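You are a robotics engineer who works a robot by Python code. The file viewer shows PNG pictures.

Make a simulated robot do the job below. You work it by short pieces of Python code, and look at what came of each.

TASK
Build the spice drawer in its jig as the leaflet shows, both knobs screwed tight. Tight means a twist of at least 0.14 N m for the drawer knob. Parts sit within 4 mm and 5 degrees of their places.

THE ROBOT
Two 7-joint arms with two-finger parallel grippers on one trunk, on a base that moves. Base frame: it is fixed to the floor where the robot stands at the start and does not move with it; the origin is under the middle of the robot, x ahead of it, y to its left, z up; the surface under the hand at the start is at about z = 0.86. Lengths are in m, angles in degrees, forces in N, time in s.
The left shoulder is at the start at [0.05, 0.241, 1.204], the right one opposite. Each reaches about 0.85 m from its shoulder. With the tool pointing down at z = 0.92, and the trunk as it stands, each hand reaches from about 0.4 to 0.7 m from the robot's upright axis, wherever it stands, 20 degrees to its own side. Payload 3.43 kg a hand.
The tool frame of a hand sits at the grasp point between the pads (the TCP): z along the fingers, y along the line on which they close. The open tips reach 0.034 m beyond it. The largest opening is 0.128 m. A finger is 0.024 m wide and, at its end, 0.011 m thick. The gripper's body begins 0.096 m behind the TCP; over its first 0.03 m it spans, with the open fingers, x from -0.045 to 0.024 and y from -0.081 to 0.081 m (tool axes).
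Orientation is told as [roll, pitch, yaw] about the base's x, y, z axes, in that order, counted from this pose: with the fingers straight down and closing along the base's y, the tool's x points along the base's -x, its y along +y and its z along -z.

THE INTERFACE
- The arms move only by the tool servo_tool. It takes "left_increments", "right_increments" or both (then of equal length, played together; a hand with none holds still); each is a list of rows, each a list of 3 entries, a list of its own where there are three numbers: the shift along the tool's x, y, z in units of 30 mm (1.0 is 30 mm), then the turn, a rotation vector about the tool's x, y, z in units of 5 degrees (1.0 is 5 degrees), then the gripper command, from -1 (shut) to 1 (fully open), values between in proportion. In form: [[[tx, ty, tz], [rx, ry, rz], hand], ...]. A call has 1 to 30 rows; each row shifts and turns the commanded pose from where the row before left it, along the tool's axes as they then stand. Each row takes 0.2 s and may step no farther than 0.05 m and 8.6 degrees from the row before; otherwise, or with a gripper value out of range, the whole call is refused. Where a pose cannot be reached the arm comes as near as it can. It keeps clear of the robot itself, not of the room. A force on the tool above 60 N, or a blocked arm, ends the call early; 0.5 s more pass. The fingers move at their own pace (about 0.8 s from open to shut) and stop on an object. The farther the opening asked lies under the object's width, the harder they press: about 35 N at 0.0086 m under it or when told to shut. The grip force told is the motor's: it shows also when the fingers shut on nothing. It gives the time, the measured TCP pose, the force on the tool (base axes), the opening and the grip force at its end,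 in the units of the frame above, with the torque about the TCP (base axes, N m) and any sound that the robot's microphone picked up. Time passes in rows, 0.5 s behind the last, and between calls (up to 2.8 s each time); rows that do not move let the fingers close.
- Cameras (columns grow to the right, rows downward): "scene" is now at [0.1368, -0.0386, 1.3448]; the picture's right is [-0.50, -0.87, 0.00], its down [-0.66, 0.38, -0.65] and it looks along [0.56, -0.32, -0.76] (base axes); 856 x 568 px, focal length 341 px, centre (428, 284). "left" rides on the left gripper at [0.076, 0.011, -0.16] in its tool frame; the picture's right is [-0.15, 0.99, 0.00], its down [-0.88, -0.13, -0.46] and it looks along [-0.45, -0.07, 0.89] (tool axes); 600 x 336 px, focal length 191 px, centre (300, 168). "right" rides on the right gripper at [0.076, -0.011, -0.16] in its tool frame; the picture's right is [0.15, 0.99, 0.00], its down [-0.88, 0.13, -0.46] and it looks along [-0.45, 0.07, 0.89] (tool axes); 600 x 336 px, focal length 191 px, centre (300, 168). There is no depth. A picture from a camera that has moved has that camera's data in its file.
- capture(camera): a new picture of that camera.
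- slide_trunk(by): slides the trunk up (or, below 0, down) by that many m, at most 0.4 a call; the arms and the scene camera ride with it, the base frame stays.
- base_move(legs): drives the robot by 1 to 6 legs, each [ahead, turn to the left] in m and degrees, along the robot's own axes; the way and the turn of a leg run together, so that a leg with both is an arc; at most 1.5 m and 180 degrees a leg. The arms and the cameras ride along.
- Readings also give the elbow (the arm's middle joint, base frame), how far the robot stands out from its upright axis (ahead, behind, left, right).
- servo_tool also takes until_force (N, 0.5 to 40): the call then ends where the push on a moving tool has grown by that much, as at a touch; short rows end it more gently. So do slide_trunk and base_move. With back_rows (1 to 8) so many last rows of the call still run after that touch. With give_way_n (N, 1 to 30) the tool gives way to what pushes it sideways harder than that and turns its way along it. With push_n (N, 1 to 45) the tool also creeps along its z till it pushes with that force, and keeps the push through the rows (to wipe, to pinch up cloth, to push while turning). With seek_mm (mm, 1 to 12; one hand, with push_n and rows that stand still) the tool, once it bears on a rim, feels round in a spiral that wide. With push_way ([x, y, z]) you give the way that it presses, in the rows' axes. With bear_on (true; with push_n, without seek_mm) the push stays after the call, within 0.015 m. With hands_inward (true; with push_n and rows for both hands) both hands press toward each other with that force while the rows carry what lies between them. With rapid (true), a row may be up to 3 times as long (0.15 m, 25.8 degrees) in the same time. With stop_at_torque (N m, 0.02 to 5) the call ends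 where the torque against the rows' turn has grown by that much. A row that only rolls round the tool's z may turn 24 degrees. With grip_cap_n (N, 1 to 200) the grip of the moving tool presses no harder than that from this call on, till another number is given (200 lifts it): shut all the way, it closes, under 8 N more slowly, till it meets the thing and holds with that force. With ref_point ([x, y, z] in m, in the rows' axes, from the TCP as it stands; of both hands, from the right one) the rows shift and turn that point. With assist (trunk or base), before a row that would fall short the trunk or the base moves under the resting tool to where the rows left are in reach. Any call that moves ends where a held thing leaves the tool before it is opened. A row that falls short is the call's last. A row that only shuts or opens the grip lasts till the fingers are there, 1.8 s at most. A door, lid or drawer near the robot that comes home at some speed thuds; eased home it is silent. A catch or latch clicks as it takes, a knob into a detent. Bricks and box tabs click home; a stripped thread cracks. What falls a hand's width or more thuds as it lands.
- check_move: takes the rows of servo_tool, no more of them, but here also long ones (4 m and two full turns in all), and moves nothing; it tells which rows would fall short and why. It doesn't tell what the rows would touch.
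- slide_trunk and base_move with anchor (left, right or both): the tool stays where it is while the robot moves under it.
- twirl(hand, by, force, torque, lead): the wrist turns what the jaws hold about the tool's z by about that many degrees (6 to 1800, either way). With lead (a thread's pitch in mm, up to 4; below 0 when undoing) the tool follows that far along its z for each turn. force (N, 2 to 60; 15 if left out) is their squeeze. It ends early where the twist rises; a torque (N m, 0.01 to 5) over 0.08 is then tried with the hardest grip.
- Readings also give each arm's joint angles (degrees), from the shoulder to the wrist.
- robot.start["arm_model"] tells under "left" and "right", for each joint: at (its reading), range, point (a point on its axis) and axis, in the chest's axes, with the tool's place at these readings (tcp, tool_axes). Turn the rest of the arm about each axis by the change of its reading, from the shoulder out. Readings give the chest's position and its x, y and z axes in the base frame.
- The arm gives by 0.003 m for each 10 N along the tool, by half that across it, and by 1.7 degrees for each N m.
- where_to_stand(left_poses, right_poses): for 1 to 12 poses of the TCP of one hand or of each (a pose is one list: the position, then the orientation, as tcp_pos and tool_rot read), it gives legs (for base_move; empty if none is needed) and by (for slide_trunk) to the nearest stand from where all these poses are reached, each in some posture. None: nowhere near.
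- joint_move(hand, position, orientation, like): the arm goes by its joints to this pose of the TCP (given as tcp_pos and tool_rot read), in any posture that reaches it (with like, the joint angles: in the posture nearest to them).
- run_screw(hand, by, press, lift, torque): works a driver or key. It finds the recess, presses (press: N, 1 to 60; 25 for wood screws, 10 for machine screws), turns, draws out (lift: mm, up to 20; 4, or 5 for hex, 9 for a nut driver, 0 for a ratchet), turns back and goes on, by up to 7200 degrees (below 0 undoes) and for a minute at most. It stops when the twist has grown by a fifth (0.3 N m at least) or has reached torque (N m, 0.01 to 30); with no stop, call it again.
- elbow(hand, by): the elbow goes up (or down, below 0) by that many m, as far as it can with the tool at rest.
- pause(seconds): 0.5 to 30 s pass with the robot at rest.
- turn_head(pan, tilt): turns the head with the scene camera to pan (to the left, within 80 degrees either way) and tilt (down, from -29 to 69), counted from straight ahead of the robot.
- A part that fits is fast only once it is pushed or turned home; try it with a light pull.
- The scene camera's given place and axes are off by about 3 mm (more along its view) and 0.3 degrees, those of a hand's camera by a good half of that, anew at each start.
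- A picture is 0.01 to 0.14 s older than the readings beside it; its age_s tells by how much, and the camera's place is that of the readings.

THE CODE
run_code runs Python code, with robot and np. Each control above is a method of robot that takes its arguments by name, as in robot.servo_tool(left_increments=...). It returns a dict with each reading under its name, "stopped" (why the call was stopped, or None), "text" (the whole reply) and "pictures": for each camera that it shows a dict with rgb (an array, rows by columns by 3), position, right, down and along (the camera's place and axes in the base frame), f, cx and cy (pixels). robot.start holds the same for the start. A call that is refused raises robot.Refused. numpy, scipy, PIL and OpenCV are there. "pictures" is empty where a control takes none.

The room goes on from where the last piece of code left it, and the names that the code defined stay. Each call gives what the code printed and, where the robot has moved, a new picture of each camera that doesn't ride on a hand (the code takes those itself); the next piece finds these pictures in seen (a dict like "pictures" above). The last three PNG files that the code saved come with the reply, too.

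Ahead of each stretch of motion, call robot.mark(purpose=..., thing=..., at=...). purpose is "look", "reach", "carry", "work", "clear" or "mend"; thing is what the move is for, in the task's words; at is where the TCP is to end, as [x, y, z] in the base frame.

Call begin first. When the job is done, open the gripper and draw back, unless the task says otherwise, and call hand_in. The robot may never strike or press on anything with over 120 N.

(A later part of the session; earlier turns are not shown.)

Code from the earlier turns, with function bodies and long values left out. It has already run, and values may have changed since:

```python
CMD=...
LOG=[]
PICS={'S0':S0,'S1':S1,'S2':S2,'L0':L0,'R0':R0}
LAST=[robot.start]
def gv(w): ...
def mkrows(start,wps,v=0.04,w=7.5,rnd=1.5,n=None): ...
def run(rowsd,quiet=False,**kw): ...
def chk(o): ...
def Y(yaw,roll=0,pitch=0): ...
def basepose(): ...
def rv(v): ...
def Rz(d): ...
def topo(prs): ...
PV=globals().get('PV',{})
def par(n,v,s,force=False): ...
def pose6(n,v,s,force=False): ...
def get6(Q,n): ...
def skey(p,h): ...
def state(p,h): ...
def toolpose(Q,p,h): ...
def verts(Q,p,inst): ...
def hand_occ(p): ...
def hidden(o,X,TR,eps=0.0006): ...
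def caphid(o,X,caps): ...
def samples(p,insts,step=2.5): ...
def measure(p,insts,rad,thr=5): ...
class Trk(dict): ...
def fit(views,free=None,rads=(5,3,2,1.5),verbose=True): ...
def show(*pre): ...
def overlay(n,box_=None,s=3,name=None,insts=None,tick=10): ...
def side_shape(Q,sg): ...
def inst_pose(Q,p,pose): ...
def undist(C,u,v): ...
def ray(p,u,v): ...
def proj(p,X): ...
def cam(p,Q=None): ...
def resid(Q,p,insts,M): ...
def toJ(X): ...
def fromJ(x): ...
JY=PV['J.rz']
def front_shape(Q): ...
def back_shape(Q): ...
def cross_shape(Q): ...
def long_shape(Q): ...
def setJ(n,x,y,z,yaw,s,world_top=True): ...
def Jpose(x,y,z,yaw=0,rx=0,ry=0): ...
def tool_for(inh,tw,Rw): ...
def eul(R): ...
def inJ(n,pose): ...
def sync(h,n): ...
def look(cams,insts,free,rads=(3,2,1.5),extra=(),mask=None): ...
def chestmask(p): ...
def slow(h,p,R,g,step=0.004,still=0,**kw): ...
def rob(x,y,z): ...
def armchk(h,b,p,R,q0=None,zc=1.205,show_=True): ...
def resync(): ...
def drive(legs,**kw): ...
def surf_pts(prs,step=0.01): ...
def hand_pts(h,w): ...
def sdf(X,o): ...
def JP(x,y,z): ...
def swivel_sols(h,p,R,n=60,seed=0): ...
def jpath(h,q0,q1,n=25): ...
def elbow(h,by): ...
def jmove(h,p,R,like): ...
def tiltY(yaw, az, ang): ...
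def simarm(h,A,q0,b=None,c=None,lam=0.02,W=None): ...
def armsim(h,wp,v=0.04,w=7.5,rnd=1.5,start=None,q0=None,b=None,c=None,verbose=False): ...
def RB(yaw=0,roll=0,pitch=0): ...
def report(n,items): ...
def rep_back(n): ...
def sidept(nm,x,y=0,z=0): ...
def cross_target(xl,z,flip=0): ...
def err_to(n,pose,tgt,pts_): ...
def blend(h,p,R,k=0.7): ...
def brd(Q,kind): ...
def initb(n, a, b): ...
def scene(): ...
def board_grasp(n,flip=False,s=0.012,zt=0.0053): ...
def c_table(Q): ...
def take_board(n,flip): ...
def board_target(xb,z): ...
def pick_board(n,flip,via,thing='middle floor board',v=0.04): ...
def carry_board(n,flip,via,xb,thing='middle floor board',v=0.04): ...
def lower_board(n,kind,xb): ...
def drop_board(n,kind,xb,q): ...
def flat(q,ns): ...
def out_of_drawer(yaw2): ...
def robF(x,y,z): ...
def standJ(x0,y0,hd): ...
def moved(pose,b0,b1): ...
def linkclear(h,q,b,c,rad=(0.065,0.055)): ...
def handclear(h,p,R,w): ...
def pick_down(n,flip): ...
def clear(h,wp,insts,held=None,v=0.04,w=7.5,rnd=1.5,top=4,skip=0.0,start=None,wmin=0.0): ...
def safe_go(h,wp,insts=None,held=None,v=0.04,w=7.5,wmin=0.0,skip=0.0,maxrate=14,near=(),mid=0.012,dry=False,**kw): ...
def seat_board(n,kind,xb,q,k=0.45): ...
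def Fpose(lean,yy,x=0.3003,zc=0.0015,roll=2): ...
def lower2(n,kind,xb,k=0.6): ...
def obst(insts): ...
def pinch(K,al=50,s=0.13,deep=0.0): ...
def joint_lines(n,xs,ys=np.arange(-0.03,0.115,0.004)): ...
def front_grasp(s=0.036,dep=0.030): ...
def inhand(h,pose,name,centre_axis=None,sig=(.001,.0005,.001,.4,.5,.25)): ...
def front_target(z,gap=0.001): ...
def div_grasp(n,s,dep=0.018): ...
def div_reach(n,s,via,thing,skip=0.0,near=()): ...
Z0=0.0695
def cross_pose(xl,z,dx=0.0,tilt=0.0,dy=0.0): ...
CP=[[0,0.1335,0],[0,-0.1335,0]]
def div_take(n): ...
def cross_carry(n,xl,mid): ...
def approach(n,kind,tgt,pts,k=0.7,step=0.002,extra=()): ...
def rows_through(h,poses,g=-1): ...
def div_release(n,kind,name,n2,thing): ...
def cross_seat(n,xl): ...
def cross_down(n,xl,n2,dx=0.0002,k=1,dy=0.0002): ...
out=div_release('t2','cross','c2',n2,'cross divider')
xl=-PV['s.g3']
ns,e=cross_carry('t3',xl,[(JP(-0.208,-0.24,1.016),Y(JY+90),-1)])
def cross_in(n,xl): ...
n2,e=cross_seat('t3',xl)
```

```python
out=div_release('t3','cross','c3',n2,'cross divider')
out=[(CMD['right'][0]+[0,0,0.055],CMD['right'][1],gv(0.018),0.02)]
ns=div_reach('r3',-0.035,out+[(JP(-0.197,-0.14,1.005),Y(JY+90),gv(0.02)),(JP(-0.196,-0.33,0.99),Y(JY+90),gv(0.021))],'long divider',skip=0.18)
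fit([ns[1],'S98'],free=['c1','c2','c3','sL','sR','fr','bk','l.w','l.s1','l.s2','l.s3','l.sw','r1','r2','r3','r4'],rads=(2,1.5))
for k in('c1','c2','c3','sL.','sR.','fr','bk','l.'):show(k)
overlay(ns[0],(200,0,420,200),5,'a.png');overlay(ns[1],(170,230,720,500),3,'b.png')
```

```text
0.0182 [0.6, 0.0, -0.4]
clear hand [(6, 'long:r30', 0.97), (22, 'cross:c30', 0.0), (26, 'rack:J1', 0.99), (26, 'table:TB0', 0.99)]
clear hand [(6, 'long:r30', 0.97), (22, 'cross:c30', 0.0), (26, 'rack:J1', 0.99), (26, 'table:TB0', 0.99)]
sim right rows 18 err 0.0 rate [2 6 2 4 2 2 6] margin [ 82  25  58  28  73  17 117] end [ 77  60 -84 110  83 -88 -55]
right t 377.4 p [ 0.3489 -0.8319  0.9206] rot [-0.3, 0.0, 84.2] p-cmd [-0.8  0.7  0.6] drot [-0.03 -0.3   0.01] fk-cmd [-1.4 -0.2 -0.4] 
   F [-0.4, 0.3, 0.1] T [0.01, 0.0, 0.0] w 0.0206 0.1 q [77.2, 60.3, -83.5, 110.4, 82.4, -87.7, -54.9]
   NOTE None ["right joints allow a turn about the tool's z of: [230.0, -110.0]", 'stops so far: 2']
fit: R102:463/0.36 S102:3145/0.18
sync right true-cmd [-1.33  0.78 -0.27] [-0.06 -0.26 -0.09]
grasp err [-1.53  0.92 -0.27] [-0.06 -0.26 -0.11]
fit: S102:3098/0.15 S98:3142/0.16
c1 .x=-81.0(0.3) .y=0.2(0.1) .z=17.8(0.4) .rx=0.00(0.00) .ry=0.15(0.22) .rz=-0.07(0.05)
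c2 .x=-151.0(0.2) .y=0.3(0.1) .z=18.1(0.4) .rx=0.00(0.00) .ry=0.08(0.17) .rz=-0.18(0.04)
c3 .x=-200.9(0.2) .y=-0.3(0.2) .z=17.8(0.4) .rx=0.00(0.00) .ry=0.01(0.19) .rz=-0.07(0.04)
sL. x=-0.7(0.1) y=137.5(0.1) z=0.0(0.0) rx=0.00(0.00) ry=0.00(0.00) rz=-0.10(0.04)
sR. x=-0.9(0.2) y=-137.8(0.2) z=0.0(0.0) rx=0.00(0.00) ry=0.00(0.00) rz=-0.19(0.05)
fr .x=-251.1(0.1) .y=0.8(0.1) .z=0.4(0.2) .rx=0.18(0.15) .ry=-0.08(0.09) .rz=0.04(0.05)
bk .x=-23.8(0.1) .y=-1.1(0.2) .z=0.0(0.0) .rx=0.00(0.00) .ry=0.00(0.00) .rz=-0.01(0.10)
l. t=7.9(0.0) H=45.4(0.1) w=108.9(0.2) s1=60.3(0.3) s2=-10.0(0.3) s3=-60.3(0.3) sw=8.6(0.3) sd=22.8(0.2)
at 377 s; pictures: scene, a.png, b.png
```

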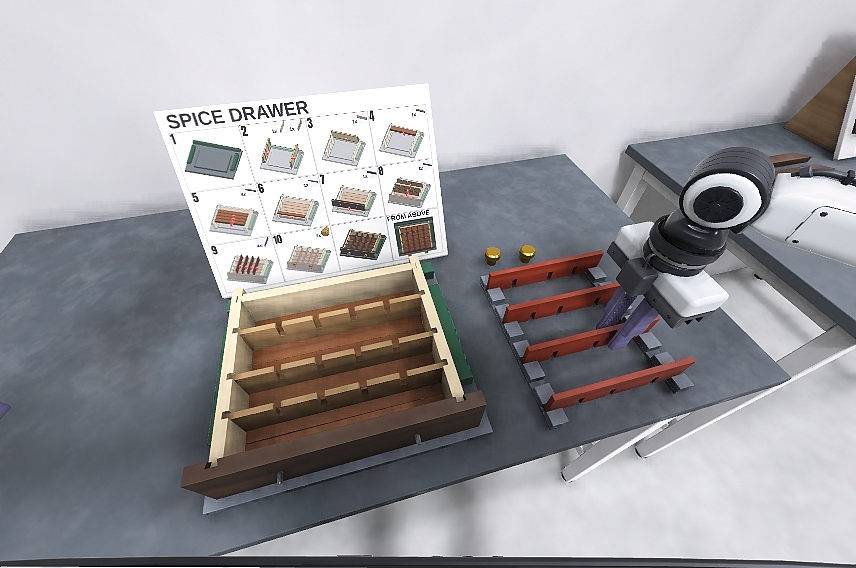

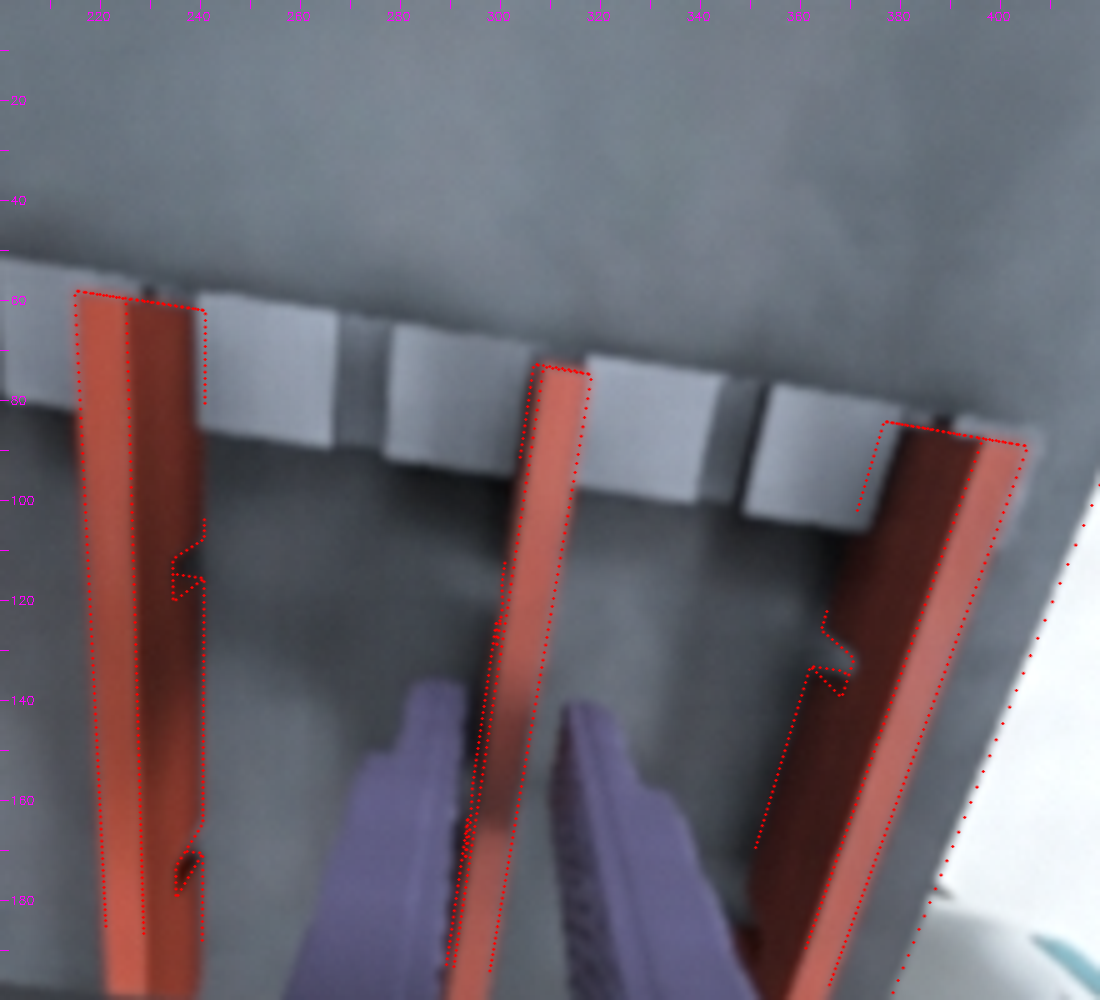

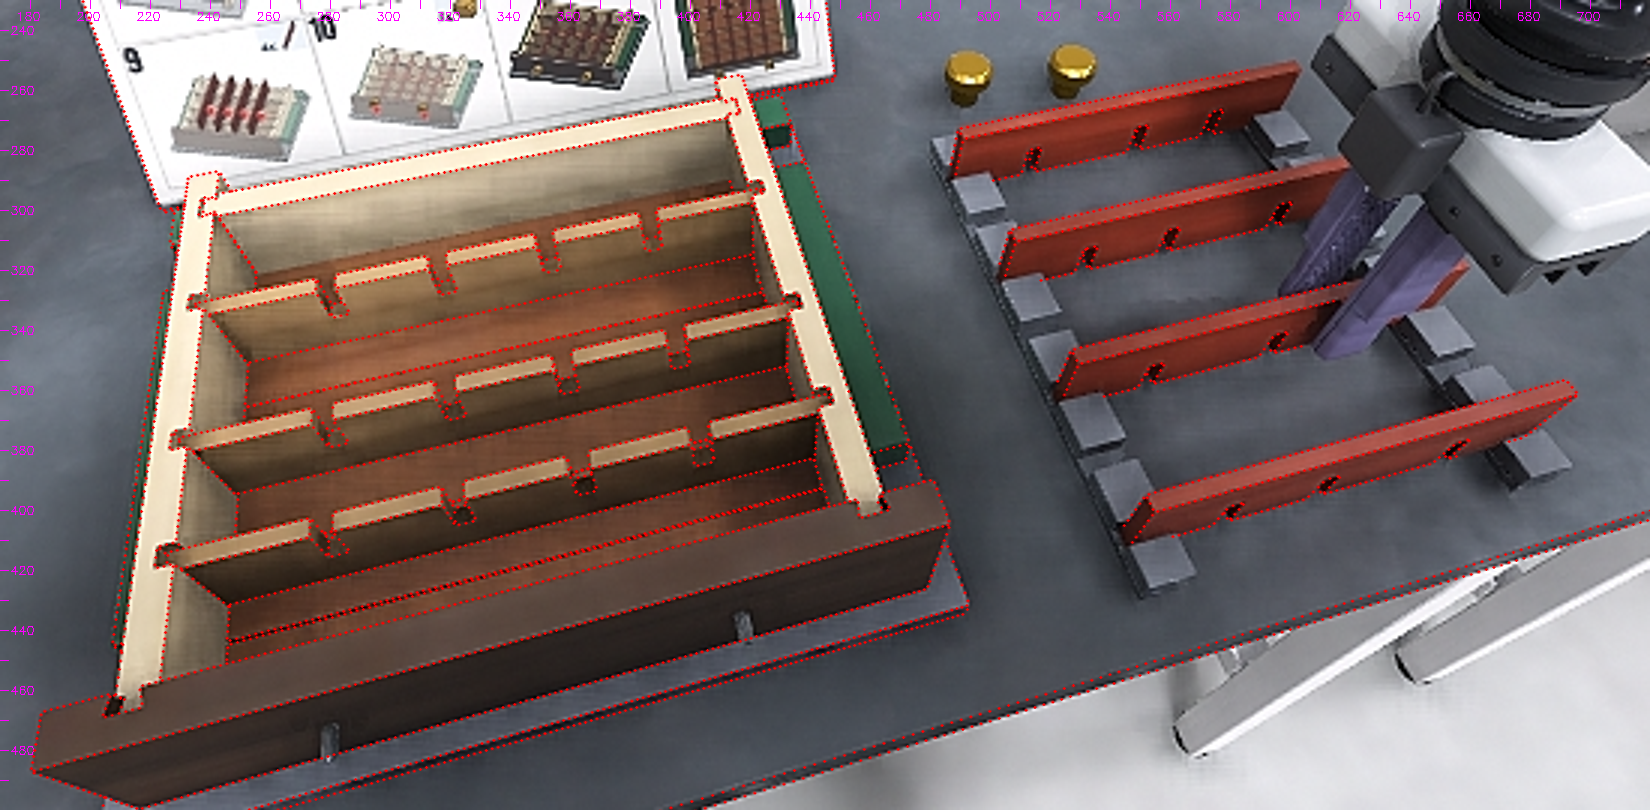

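```python
ZC=0.0634
def long_pose(yl,z,dx=0.0,dy=0.0,tilt=0.0):
    P=np.array([sidept(c_,0,yl,0) for c_ in('c1','c2','c3')]);s=np.array([PV['l.s1'],PV['l.s2'],PV['l.s3']])
    k,y0=np.polyfit(s,P[:,1],1);t,R=Jpose((P[:,0]-s).mean(),y0,z,0.6*np.degrees(k))
    return t+R@[dx,dy,0],R@rv([tilt,0,0])
LP=[[0.0603,0,0],[-0.0603,0,0]]
def centre_grip(n,s):
    g,Rg=div_grasp(n,s);d=CMD['right'][1].T@(g-CMD['right'][0])
    if abs(d[1])>0.0008:
        p=CMD['right'][0]+CMD['right'][1]@[0,0.85*d[1],0];run({'right':mkrows(CMD['right'],[(p,CMD['right'][1],gv(0.013))],rnd=0,n=1)},quiet=True)
def long_carry(n,yl,mid):
    tg=long_pose(yl,0.081,0,0.0013,4.5);pt,Rt=tool_for(n+'h',*tg);tt,Rc=CMD['right'][:2];x,y,_=toJ(tt)
    robot.mark(purpose='carry',thing='long divider',at=tool_for(n+'h',*long_pose(yl,0.018))[0].tolist())
    wp=[(tt+[0,0,0.025],Rc,-1,0.012),(JP(x,y+0.015,tt[2]+0.08),Rc,-1,0.03)]+mid+[(pt+[0,0,0.014],Rt,-1),(pt,Rt,-1,0.007)]
    r=safe_go('right',wp,held=('long',n+'h'),wmin=0.008,skip=0.18,v=0.036)
    ns=look(['right','scene'],scene()+[('long','right/'+n+'h')],[n+'h'],rads=(3,2,1.5));show(n+'h');sync('right',ns[0])
    e=err_to(ns[0],'right/'+n+'h',long_pose(yl,0.081,0,0.0013,4.5),LP);return ns,e
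centre_grip('r3',-0.035);div_take('r3');yl=0.0779
ns,e=long_carry('r3',yl,[(JP(-0.19,-0.27,1.02),Y(JY+68),-1),(JP(-0.18,-0.06,1.022),Y(JY+22),-1)])
overlay(ns[0],(220,0,400,200),5,'a.png');overlay(ns[1],(170,220,500,500),4,'b.png')
```

```text
width 0.0072 34.5 [-0.8, -0.6, -0.5]
in hand [ 34.34   0.08 -53.07] [ 0.1  -0.03  0.07]
clear hand [(36, 'cross:c20', 0.99), (37, 'cross:c30', 0.99), (45, 'sideR:sR0', 0.44), (49, 'sideL:sL0', 0.99)]
clear part [(3, 'front:fr0', 0.99), (11, 'back:bk0', 0.99), (17, 'cross:c20', 0.99), (18, 'cross:c10', 0.99)]
sim right rows 21 err 0.0 rate [ 3  6  2  6  3  4 13] margin [78  6 63 29 70 15 91] end [ 91 -17 -84  79  90 -91  81]
right t 383.5 p [ 0.4205 -0.3587  1.0082] rot [4.7, 0.1, -5.6] p-cmd [ 0.3 -1.3  1.5] drot [0.21 0.08 0.09] fk-cmd [-0.4 -1.  -0.5] 
   F [0.7, 0.0, -0.8] T [0.03, 0.03, -0.03] w 0.0072 35.3 q [91.1, -16.7, -83.9, 79.1, 90.8, -91.3, 80.7]
   NOTE None ["right joints allow a turn about the tool's z of: [90.0, -250.0]", 'stops so far: 2']
fit: R103:883/0.31 S103:1989/0.16
r3h .x=34.4(0.5) .y=0.1(0.2) .z=-52.7(0.8) .rx=-0.20(0.23) .ry=-0.06(0.30) .rz=-0.05(0.14)
sync right true-cmd [-0.24 -1.12 -0.16] [0.23 0.16 0.05]
err mm [[-0.27, -0.9, -0.03], [-0.27, -0.88, 0.25]] rot [ 0.01  0.13 -0.01]
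at 384 s; pictures: scene, a.png, b.png
```

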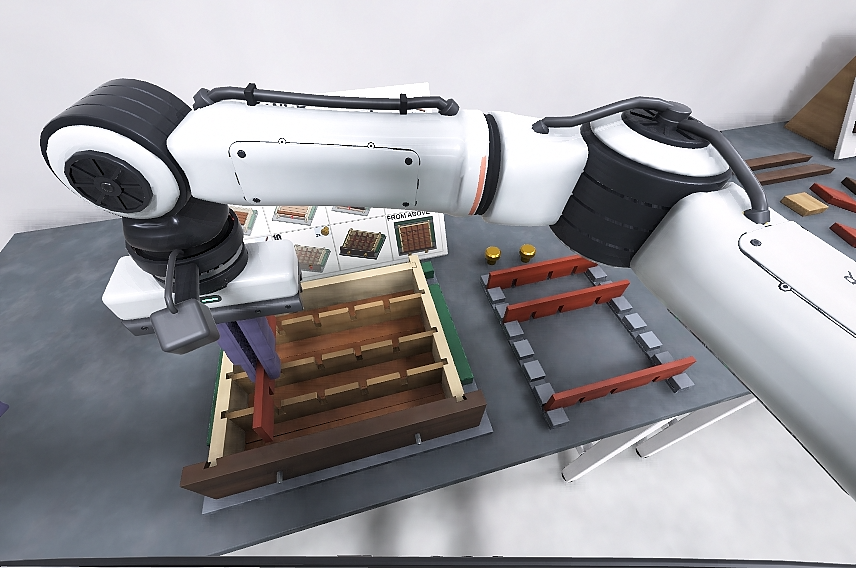

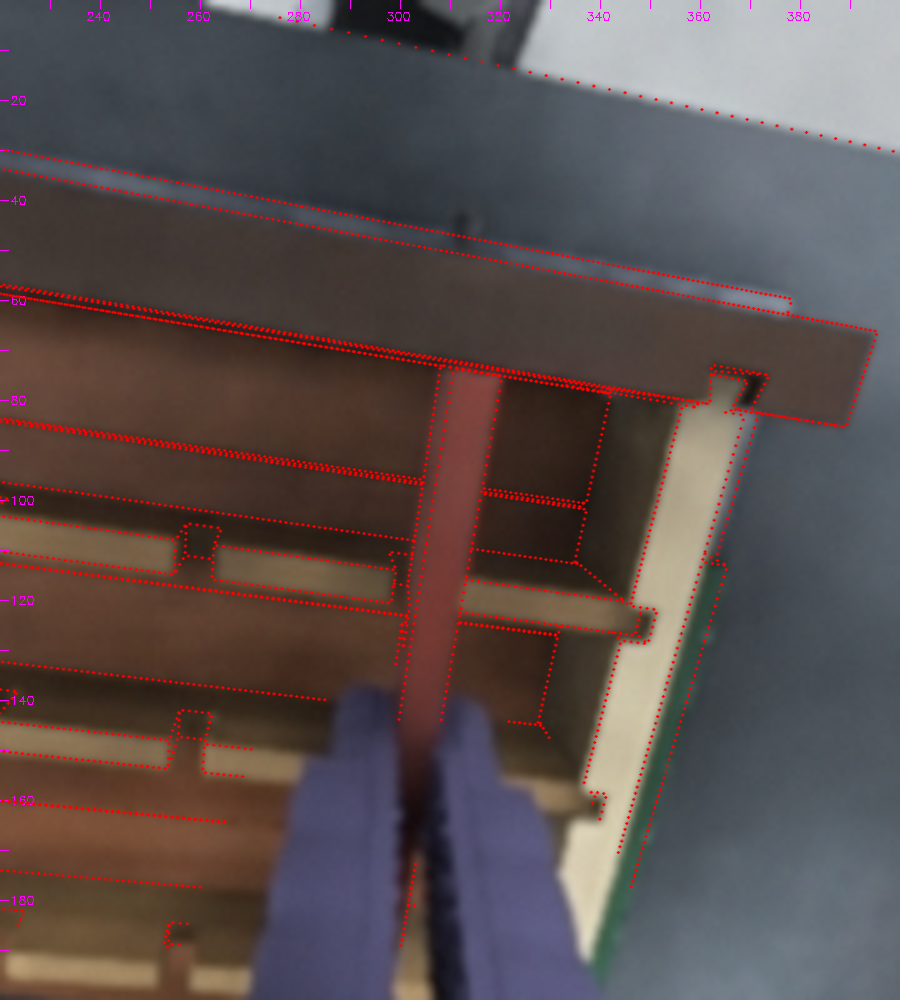

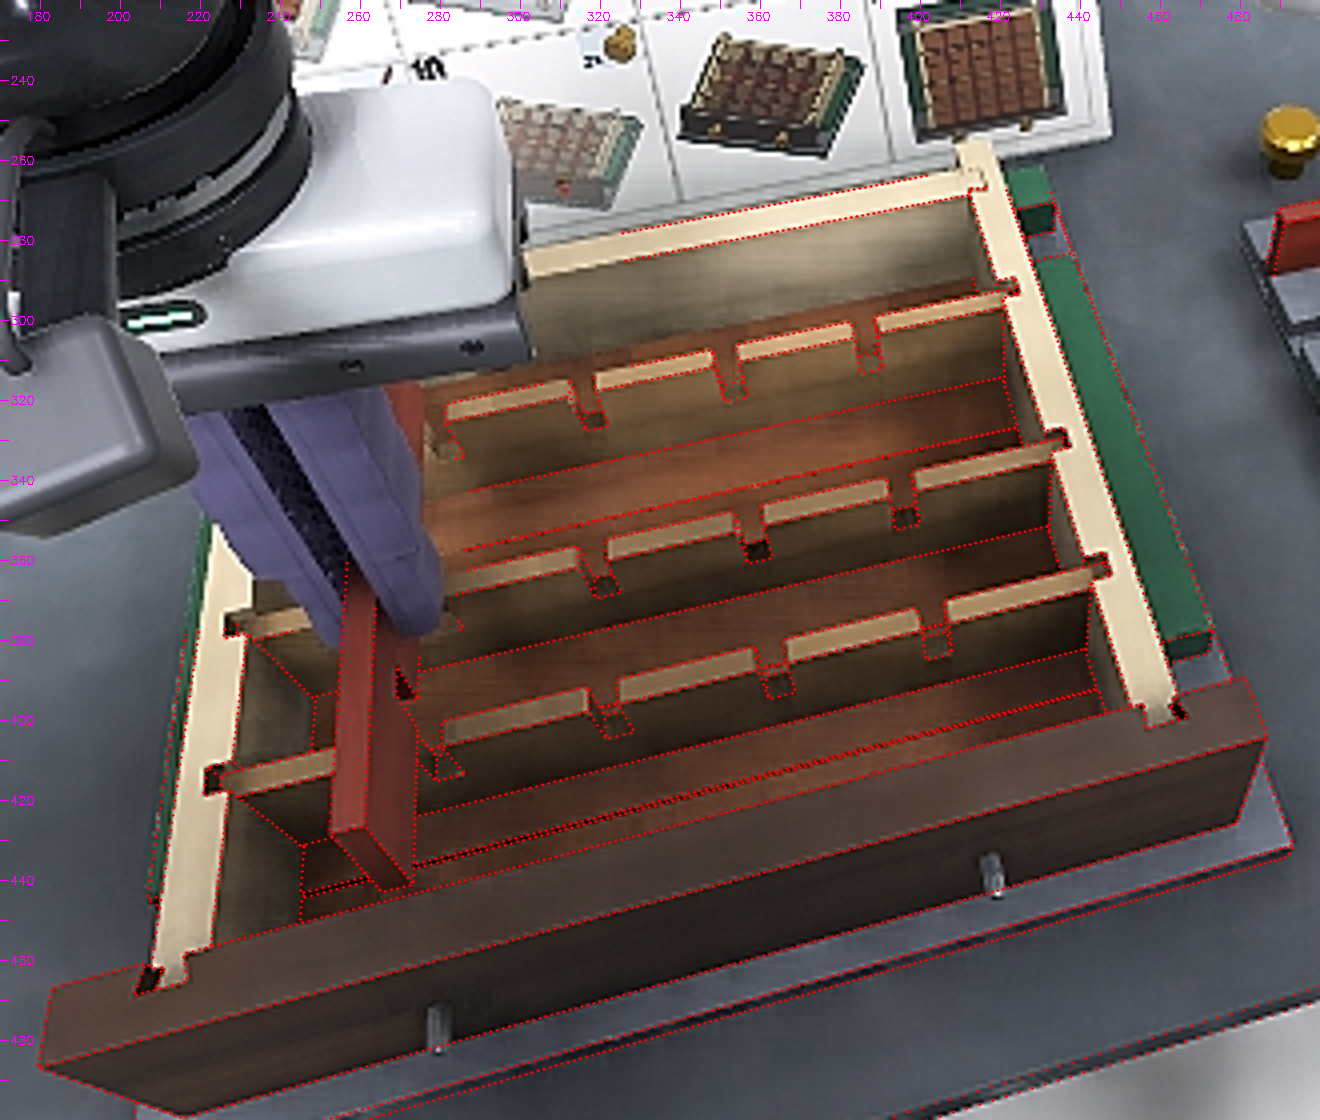

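```python
def long_in(n,yl,ox=-0.0007):
    T=lambda z,dx,dy,tl:tool_for(n+'h',*long_pose(yl,z,dx,dy,tl))
    robot.mark(purpose='work',thing='long divider',at=T(0.018,0,0,0)[0].tolist())
    rows=rows_through('right',[(T(0.0785,0.0001,0.0013,4.5),1),(T(0.068,0,0.0013,4.5),4),(T(ZC+0.001,ox,0.0013,4.5),2),(T(ZC-0.0011,ox,0.0012,4.5),2),(T(ZC-0.0014,ox,-0.0007,4.5),3),(T(ZC-0.004,ox,-0.0004,3),2),(T(ZC-0.009,ox,0,0),3),(T(ZC-0.0195,ox*0.6,0,0),3)])
    r=run({'right':rows},until_force=7)
    v=[PV[n+'h.'+k] for k in('x','y','z','rx','ry','rz')];pose6(n+'h',v,[.001,.0003,.001,.4,1,.2],True)
    n2=look(['right','scene'],scene()+[('long','right/'+n+'h')],[n+'h','c1','c2','c3'],rads=(2,1.5));show(n+'h')
    print([np.round([PV[c_+'.x']*1e3,PV[c_+'.y']*1e3],2) for c_ in('c1','c2','c3')])
    sync('right',n2[0])
    return n2,err_to(n2[0],'right/'+n+'h',long_pose(yl,ZC-0.0195),LP)
n2,e=long_in('r3',yl)
overlay(n2[0],(220,0,400,200),5,'a.png');overlay(n2[1],(190,290,400,470),6,'b.png')
```

```text
right t 388.0 p [ 0.4202 -0.3582  0.9762] rot [3.0, 0.2, -5.6] p-cmd [ 0.2 -3.5  6.8] drot [ 2.8  -0.13  0.03] fk-cmd [ 2.1 -1.4  5.9] 
   F [-0.3, -0.3, -0.5] T [-0.01, 0.06, -0.02] w 0.0072 35.2 q [89.9, -18.0, -88.5, 77.5, 90.2, -88.5, 80.4]
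   NOTE None ["right joints allow a turn about the tool's z of: [90.0, -250.0]", 'stops so far: 2']
fit: R104:748/0.30 S104:1791/0.18
r3h .x=34.6(0.6) .y=0.1(0.2) .z=-52.5(0.8) .rx=-0.12(0.26) .ry=-0.20(0.48) .rz=-0.06(0.15)
[array([-80.59,   0.05]), array([-150.89,   -0.18]), array([-200.96,   -0.42])]
sync right true-cmd [ 0.9  -2.26  7.11] [ 2.87 -0.14  0.02]
err mm [[0.65, 0.82, 7.29], [0.65, 0.76, 7.3]] rot [2.95 0.01 0.03]
at 388 s; pictures: scene, a.png, b.png
```

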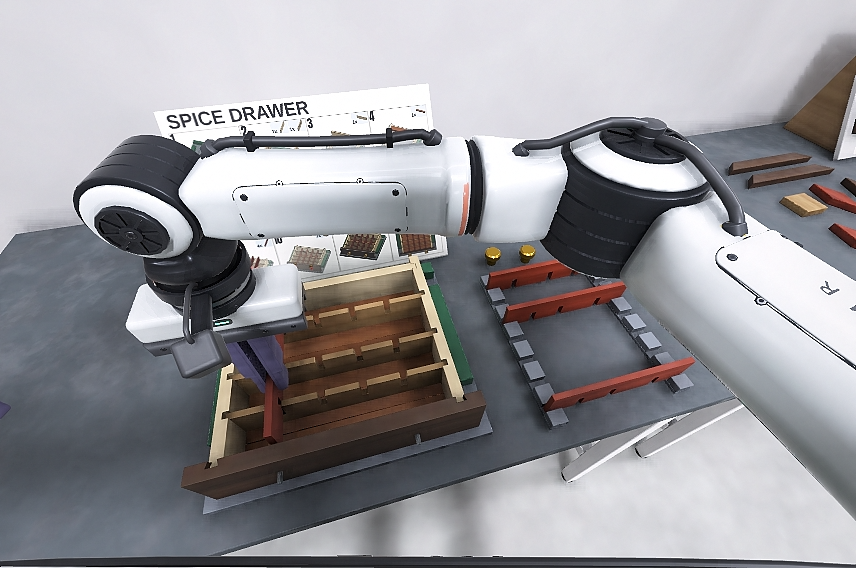

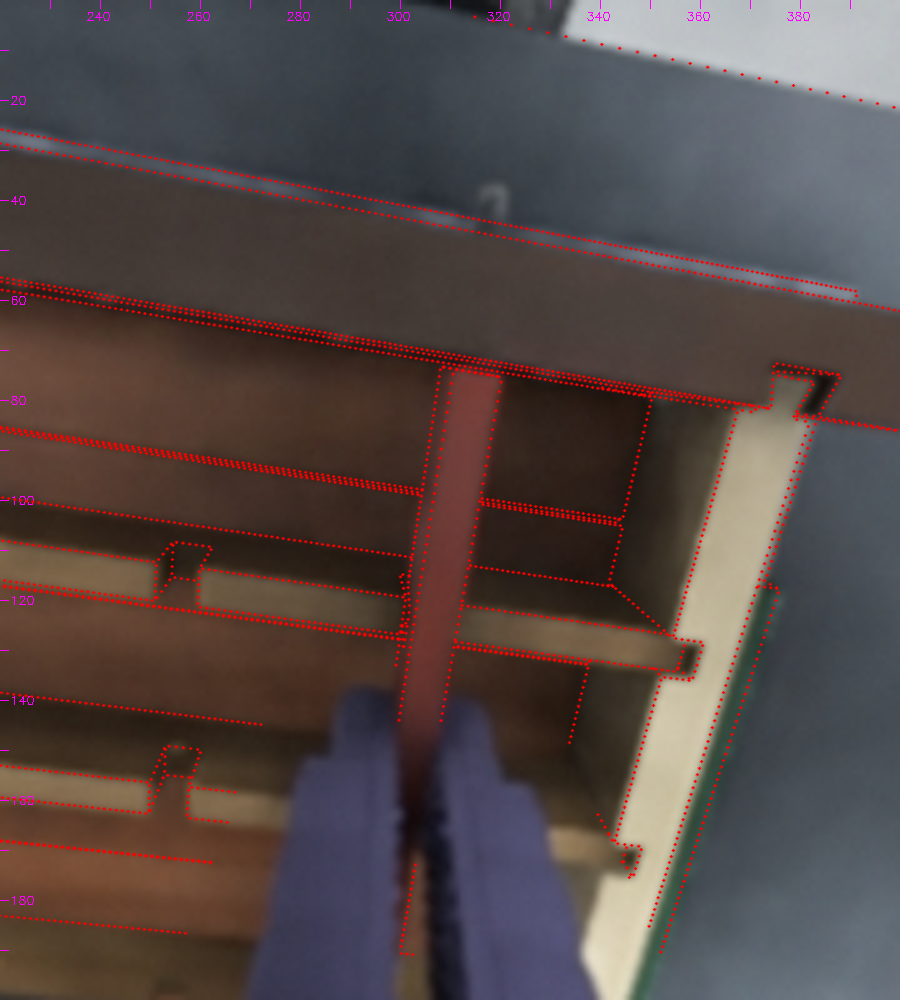

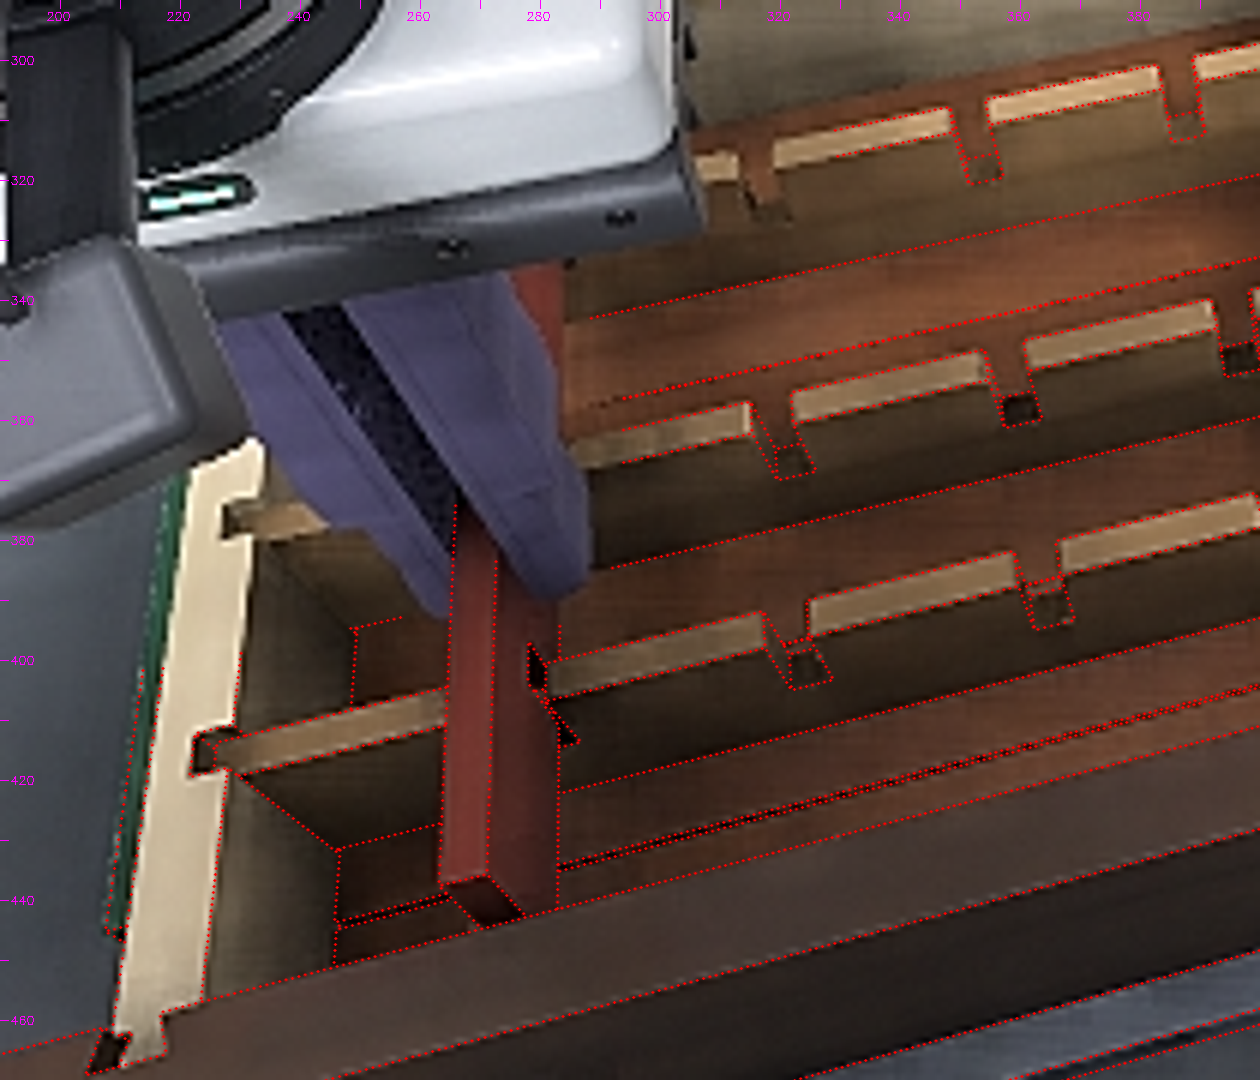

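```python
print(LAST[0]['text'][-700:])
print(chk({'right':[[[0,0,0],[0,0,0],-1]]}))
pt,Rt=tool_for('r3h',*long_pose(yl,0.018));x0,y0,_=toJ(np.r_[basepose()[:2],0])
for hd in(-14.8,-9,-7,-5):
    b,c=standJ(x0,y0,hd);print(hd,np.round(armchk('right',b,pt,Rt,q0=[88,-10,-86,85,88,-88,80],zc=1.2,show_=False)[0]),np.round(armchk('right',b,*div_grasp('r4',-0.025),q0=[75,70,-82,120,83,-88,-55],zc=1.2,show_=False)[0]))
```

```text
_elbow: [0.2336, 0.0956, 1.2126]
right_tcp_pos: [0.4202, -0.3582, 0.9762]
right_tool_rot: [3.0, 0.2, -5.6]
right_force: [-0.3, -0.3, -0.5]
right_ft_torque: [-0.01, 0.06, -0.02]
right_grip_width: 0.0072
right_gripper_force: 35.2
right_joint angles: [89.9, -18.0, -88.5, 77.5, 90.2, -88.5, 80.4]
right_elbow: [0.3224, -0.6564, 1.2057]
right joints allow a turn about the tool's z of: [90.0, -250.0]
trunk travel left (down, up): [-0.376, 0.025]
robot x, y, heading: [0.0474, -0.4166, -20.7]
stands out: [0.394, 0.28, 0.608, 0.305]
chest position: [0.0512, -0.415, 1.2034]
chest axes: [[0.9351, -0.3544, 0.0], [0.3544, 0.9351, -0.0001], [0.0001, 0.0001, 1.0]]
head pan, tilt: [0.1, 49.9]
stops so far: 2
every row is in reach
-14.8 [ 86. -21. -91.  74.  87. -90.  80.] [ 75.  71. -82. 126.  82. -88. -50.]
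-9 [ 87. -14. -90.  80.  87. -90.  85.] [ 74.  81. -82. 131.  82. -85. -49.]
-7 [ 87. -12. -90.  82.  87. -90.  86.] [ 74.  84. -83. 132.  83. -84. -49.]
-5 [ 86.  -9. -90.  84.  87. -90.  88.] [ 73.  88. -83. 134.  83. -83. -49.]
at 388 s; pictures: scene
```

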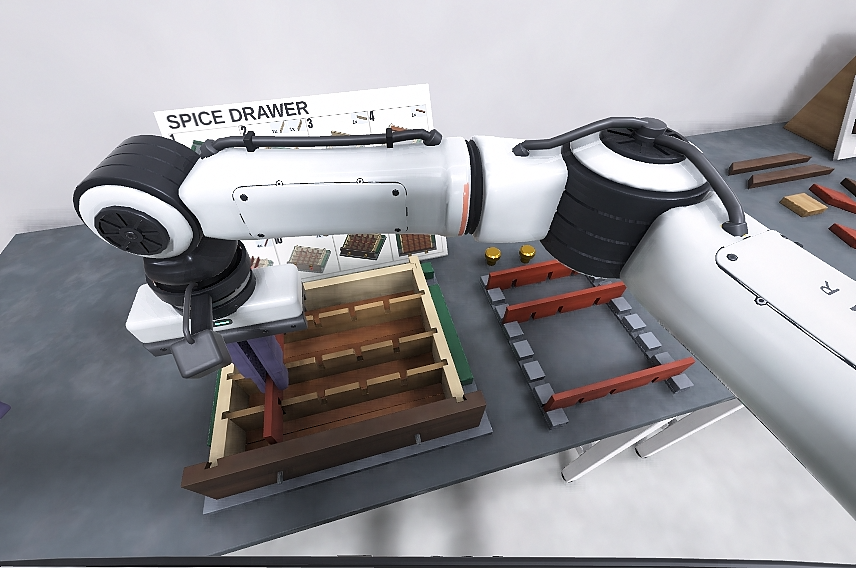

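```python
pc,Rcm=LOG[-1][0]['right'];print(np.round(toJ(pc),4),np.round(toJ(CMD['right'][0]),4))
for rows in([[[0,0,0.8],[0,0,0],-1]],[[[0,0.3,0],[0,0,0],-1]],[[[0,0.6,0],[0,0,0],-1]],[[[0,0,-1.2],[0,0,0],-1]]):
    print(rows,chk({'right':rows}))
```

```text
[-0.1755  0.0776  0.0966] [-0.1744  0.0755  0.1038]
[[[0, 0, 0.8], [0, 0, 0], -1]] right hand would fall short: row 1 (row 1: the arm would meet the robot's body; short by 0.021 m and 0.0 degrees; no clear posture reaches the last pose from here; it does with the tool turned by [12.0, 9.0, 1.0] degrees about the base axes; with assist the robot looks for a place from which the rows are in reach)
[[[0, 0.3, 0], [0, 0, 0], -1]] right hand would fall short: row 1 (row 1: the arm would meet the robot's body; short by 0.009 m and 0.0 degrees; no clear posture reaches the last pose from here; it does with the tool turned by [12.0, 9.0, 1.0] degrees about the base axes; with assist the robot looks for a place from which the rows are in reach)
[[[0, 0.6, 0], [0, 0, 0], -1]] right hand would fall short: row 1 (row 1: the arm would meet the robot's body; short by 0.018 m and 0.0 degrees; no clear posture reaches the last pose from here; it does with the tool turned by [12.0, 9.0, 1.0] degrees about the base axes; with assist the robot looks for a place from which the rows are in reach)
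[[[0, 0, -1.2], [0, 0, 0], -1]] every row is in reach
at 388 s; pictures: scene
```

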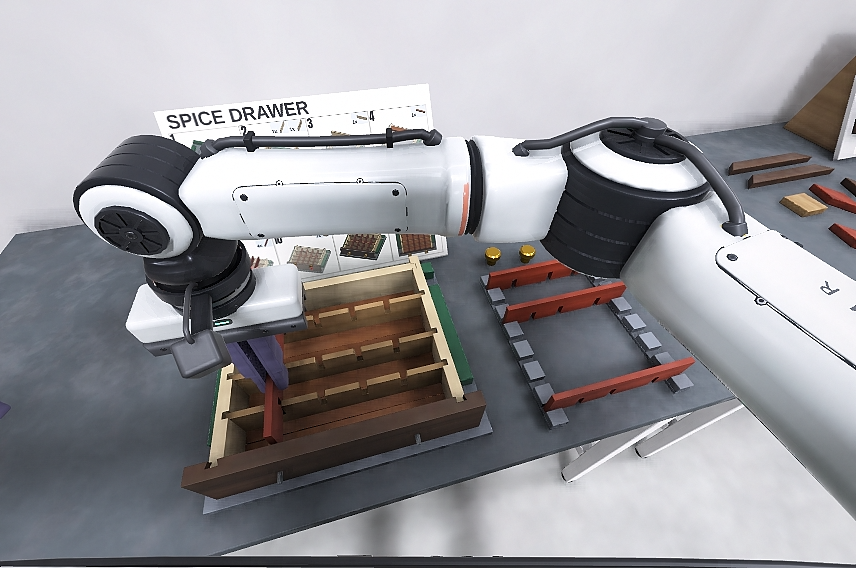

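```python
tt,Rc=CMD['right'][:2];pu=tt-0.036*Rc[:,2]
robot.mark(purpose='mend',thing='long divider',at=pu.tolist())
r=slow('right',pu,Rc,-1,step=0.005,until_force=6)
assert not r['stopped']
r=drive([[0,8.5]],anchor='right');print(r['stopped'],toJ(np.r_[basepose()[:2],0]),basepose()[2]-JY)
ns=look(['right','scene'],scene()+[('long','right/r3h')],['r3h','c1','c2','c3'],rads=(3,2,1.5));show('r3h');sync('right',ns[0])
print([np.round([PV[c_+'.x']*1e3,PV[c_+'.y']*1e3],2) for c_ in('c1','c2','c3')])
e=err_to(ns[0],'right/r3h',long_pose(yl,0.081,0,0.0013,4.5),LP)
overlay(ns[0],(220,0,400,200),5,'a.png');overlay(ns[1],(200,220,560,500),4,'b.png')
```

```text
right t 390.1 p [ 0.4217 -0.3584  1.0128] rot [3.1, 0.1, -5.6] p-cmd [0.8 0.5 0.3] drot [ 0.02 -0.1   0.  ] fk-cmd [ 0.2  1.4 -1.9] 
   F [0.0, -1.5, -1.2] T [-0.02, 0.02, 0.01] w 0.0072 34.8 q [92.9, -17.9, -84.7, 77.4, 92.4, -91.9, 80.4]
   NOTE None ["right joints allow a turn about the tool's z of: [90.0, -250.0]", 'stops so far: 2']
base [  0.0492  -0.4194 -12.3   ] T [-0.2134 -0.6654] -6.300000000000001 stands [0.409, 0.28, 0.608, 0.298] chest [0.0509, -0.4166, 1.2023]
left t 392.3 p [ 0.3972 -0.0498  1.0476] rot [-0.2, -0.4, -22.3] p-cmd [ 0.1  0.  -0.1] drot [0. 0. 0.] fk-cmd [-0.1 -0.   0.1] 
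   F [0.1, 0.2, 0.3] T [0.02, -0.01, 0.0] w 0.0346 0.1 q [89.2, 104.7, -71.3, 129.8, 102.0, -103.1, 16.5]
right t 392.3 p [ 0.4214 -0.3582  1.0128] rot [2.9, 0.3, -5.6] p-cmd [0.4 0.6 1.1] drot [0. 0. 0.] fk-cmd [-0.4 -0.6 -1.1] 
   F [0.0, -0.3, -1.1] T [-0.01, 0.0, -0.03] w 0.0072 35.2 q [93.0, -8.4, -84.9, 85.6, 92.9, -92.1, 87.5]
   NOTE None ['stops so far: 2']
None [-0.5379 -0.0244 -0.8728] -6.4553729737221435
fit: R105:905/0.32 S105:2251/0.19
r3h .x=34.5(0.5) .y=0.1(0.2) .z=-52.7(0.8) .rx=-0.18(0.24) .ry=-0.26(0.38) .rz=-0.05(0.14)
sync right true-cmd [-0.53  0.55  0.15] [-0.05 -0.02  0.03]
[array([-80.66,  -0.18]), array([-150.88,   -0.07]), array([-200.99,   -0.6 ])]
err mm [[0.15, -1.8, 5.21], [0.16, -1.97, 5.26]] rot [-1.83  0.02  0.08]
at 392 s; pictures: scene, a.png, b.png
```

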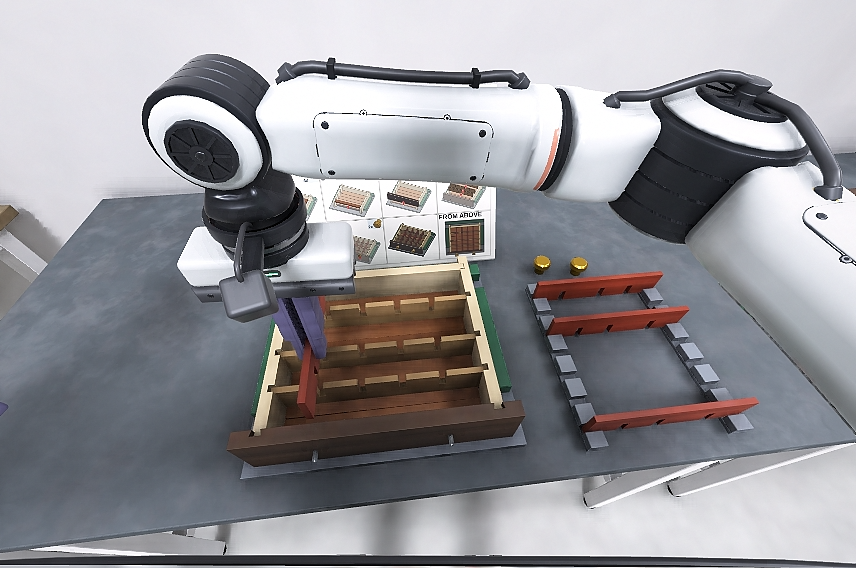

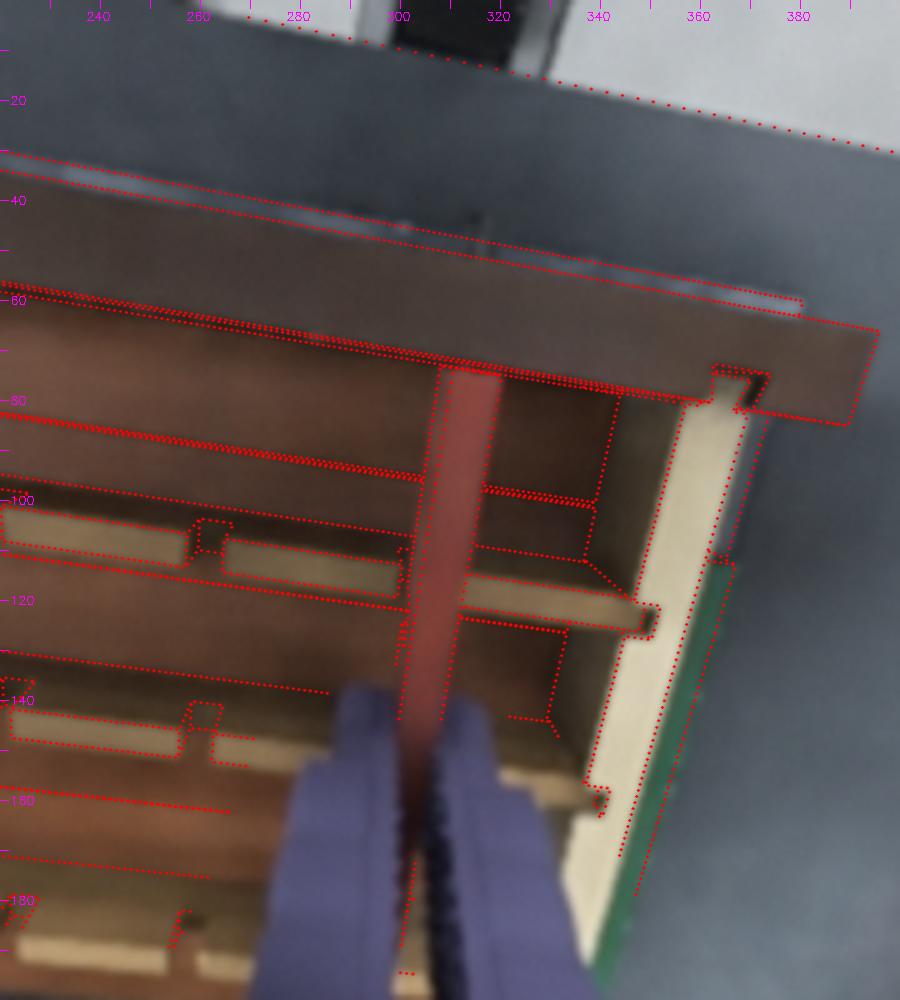

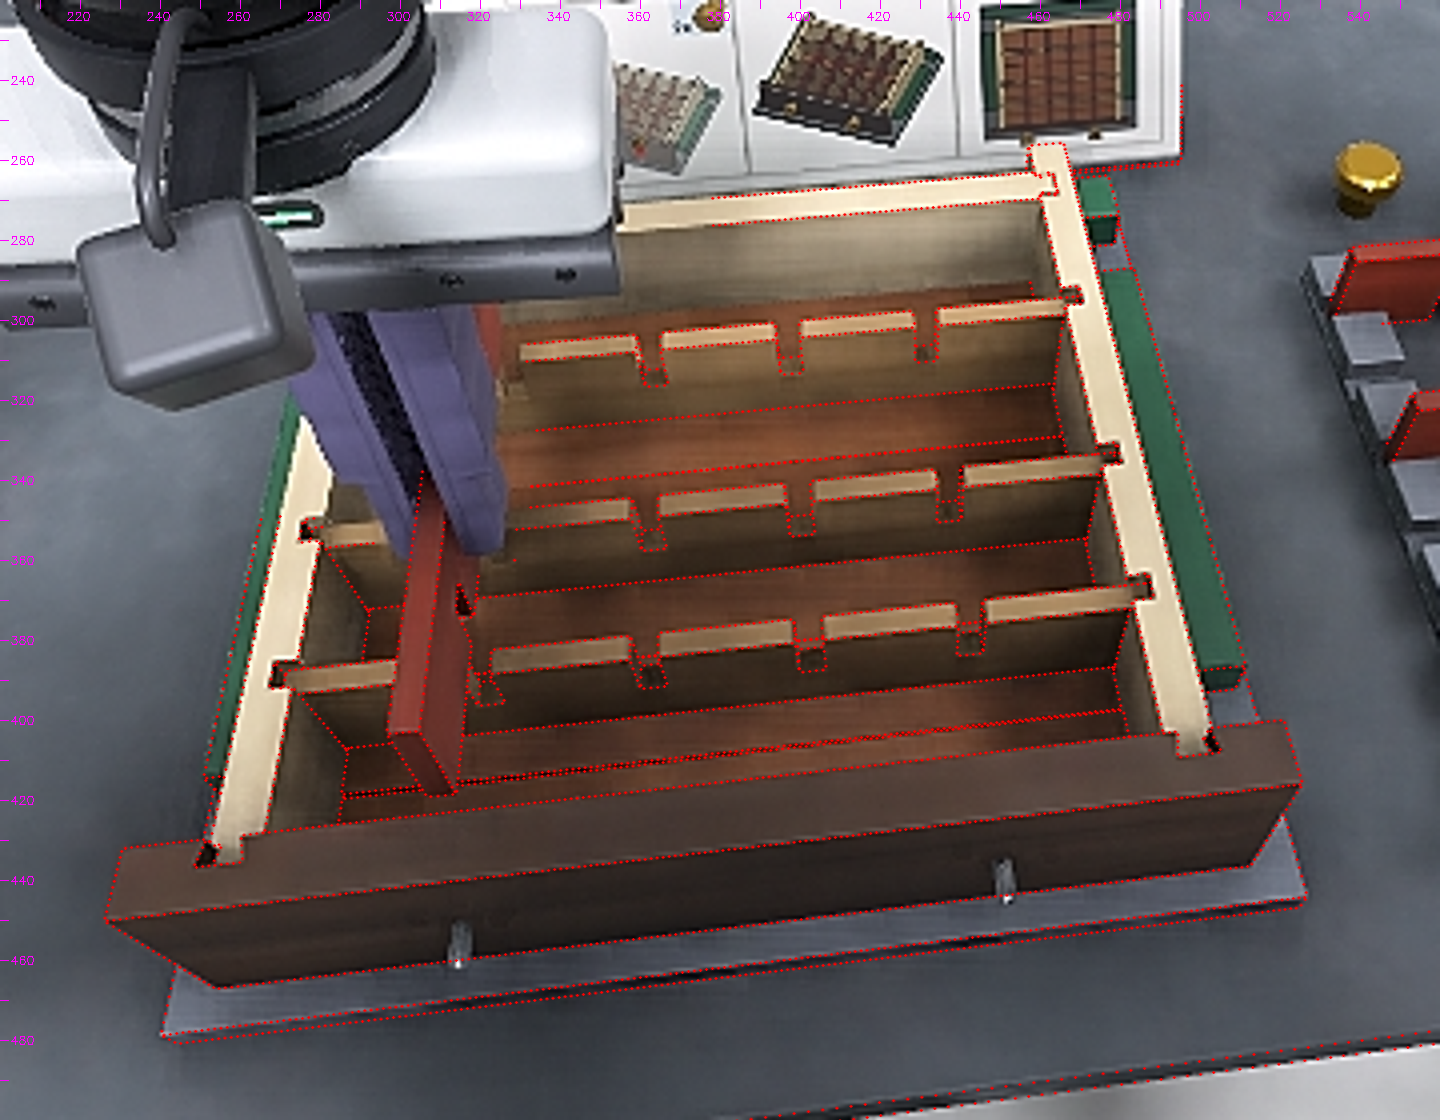

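```python
def reachable(n,yl):
    p,R=tool_for(n+'h',*long_pose(yl,0.015));c=chk({'right':mkrows(CMD['right'],[(p,R,-1)],rnd=0,n=6)});print(c);assert c.startswith('every')
reachable('r3',yl)
n2,e=long_in('r3',yl)
overlay(n2[0],(220,0,400,200),5,'a.png');overlay(n2[1],(220,270,430,470),6,'b.png')
```

```text
every row is in reach
right t 396.8 p [ 0.4194 -0.3554  0.9687] rot [0.5, -0.1, -5.6] p-cmd [-0.8 -0.3 -0.9] drot [ 0.28 -0.39  0.06] fk-cmd [ 0.6 -0.5 -0.9] 
   F [-0.2, 0.1, -0.2] T [0.0, 0.02, 0.02] w 0.0072 34.7 q [89.6, -10.7, -89.2, 83.6, 89.5, -90.4, 87.6]
   NOTE None ["right joints allow a turn about the tool's z of: [80.0, -260.0]", 'stops so far: 2']
fit: R106:745/0.33 S106:2038/0.20
r3h .x=34.4(0.7) .y=0.1(0.2) .z=-52.6(0.9) .rx=-0.12(0.31) .ry=-0.12(0.54) .rz=-0.09(0.15)
[array([-80.76,   0.25]), array([-150.87,    0.59]), array([-201.05,   -0.21])]
sync right true-cmd [-0.16  0.75  0.12] [ 0.2  -0.28  0.08]
err mm [[-0.41, 0.57, 0.51], [-0.41, 0.47, 0.26]] rot [ 0.29 -0.12  0.05]
at 397 s; pictures: scene, a.png, b.png
```

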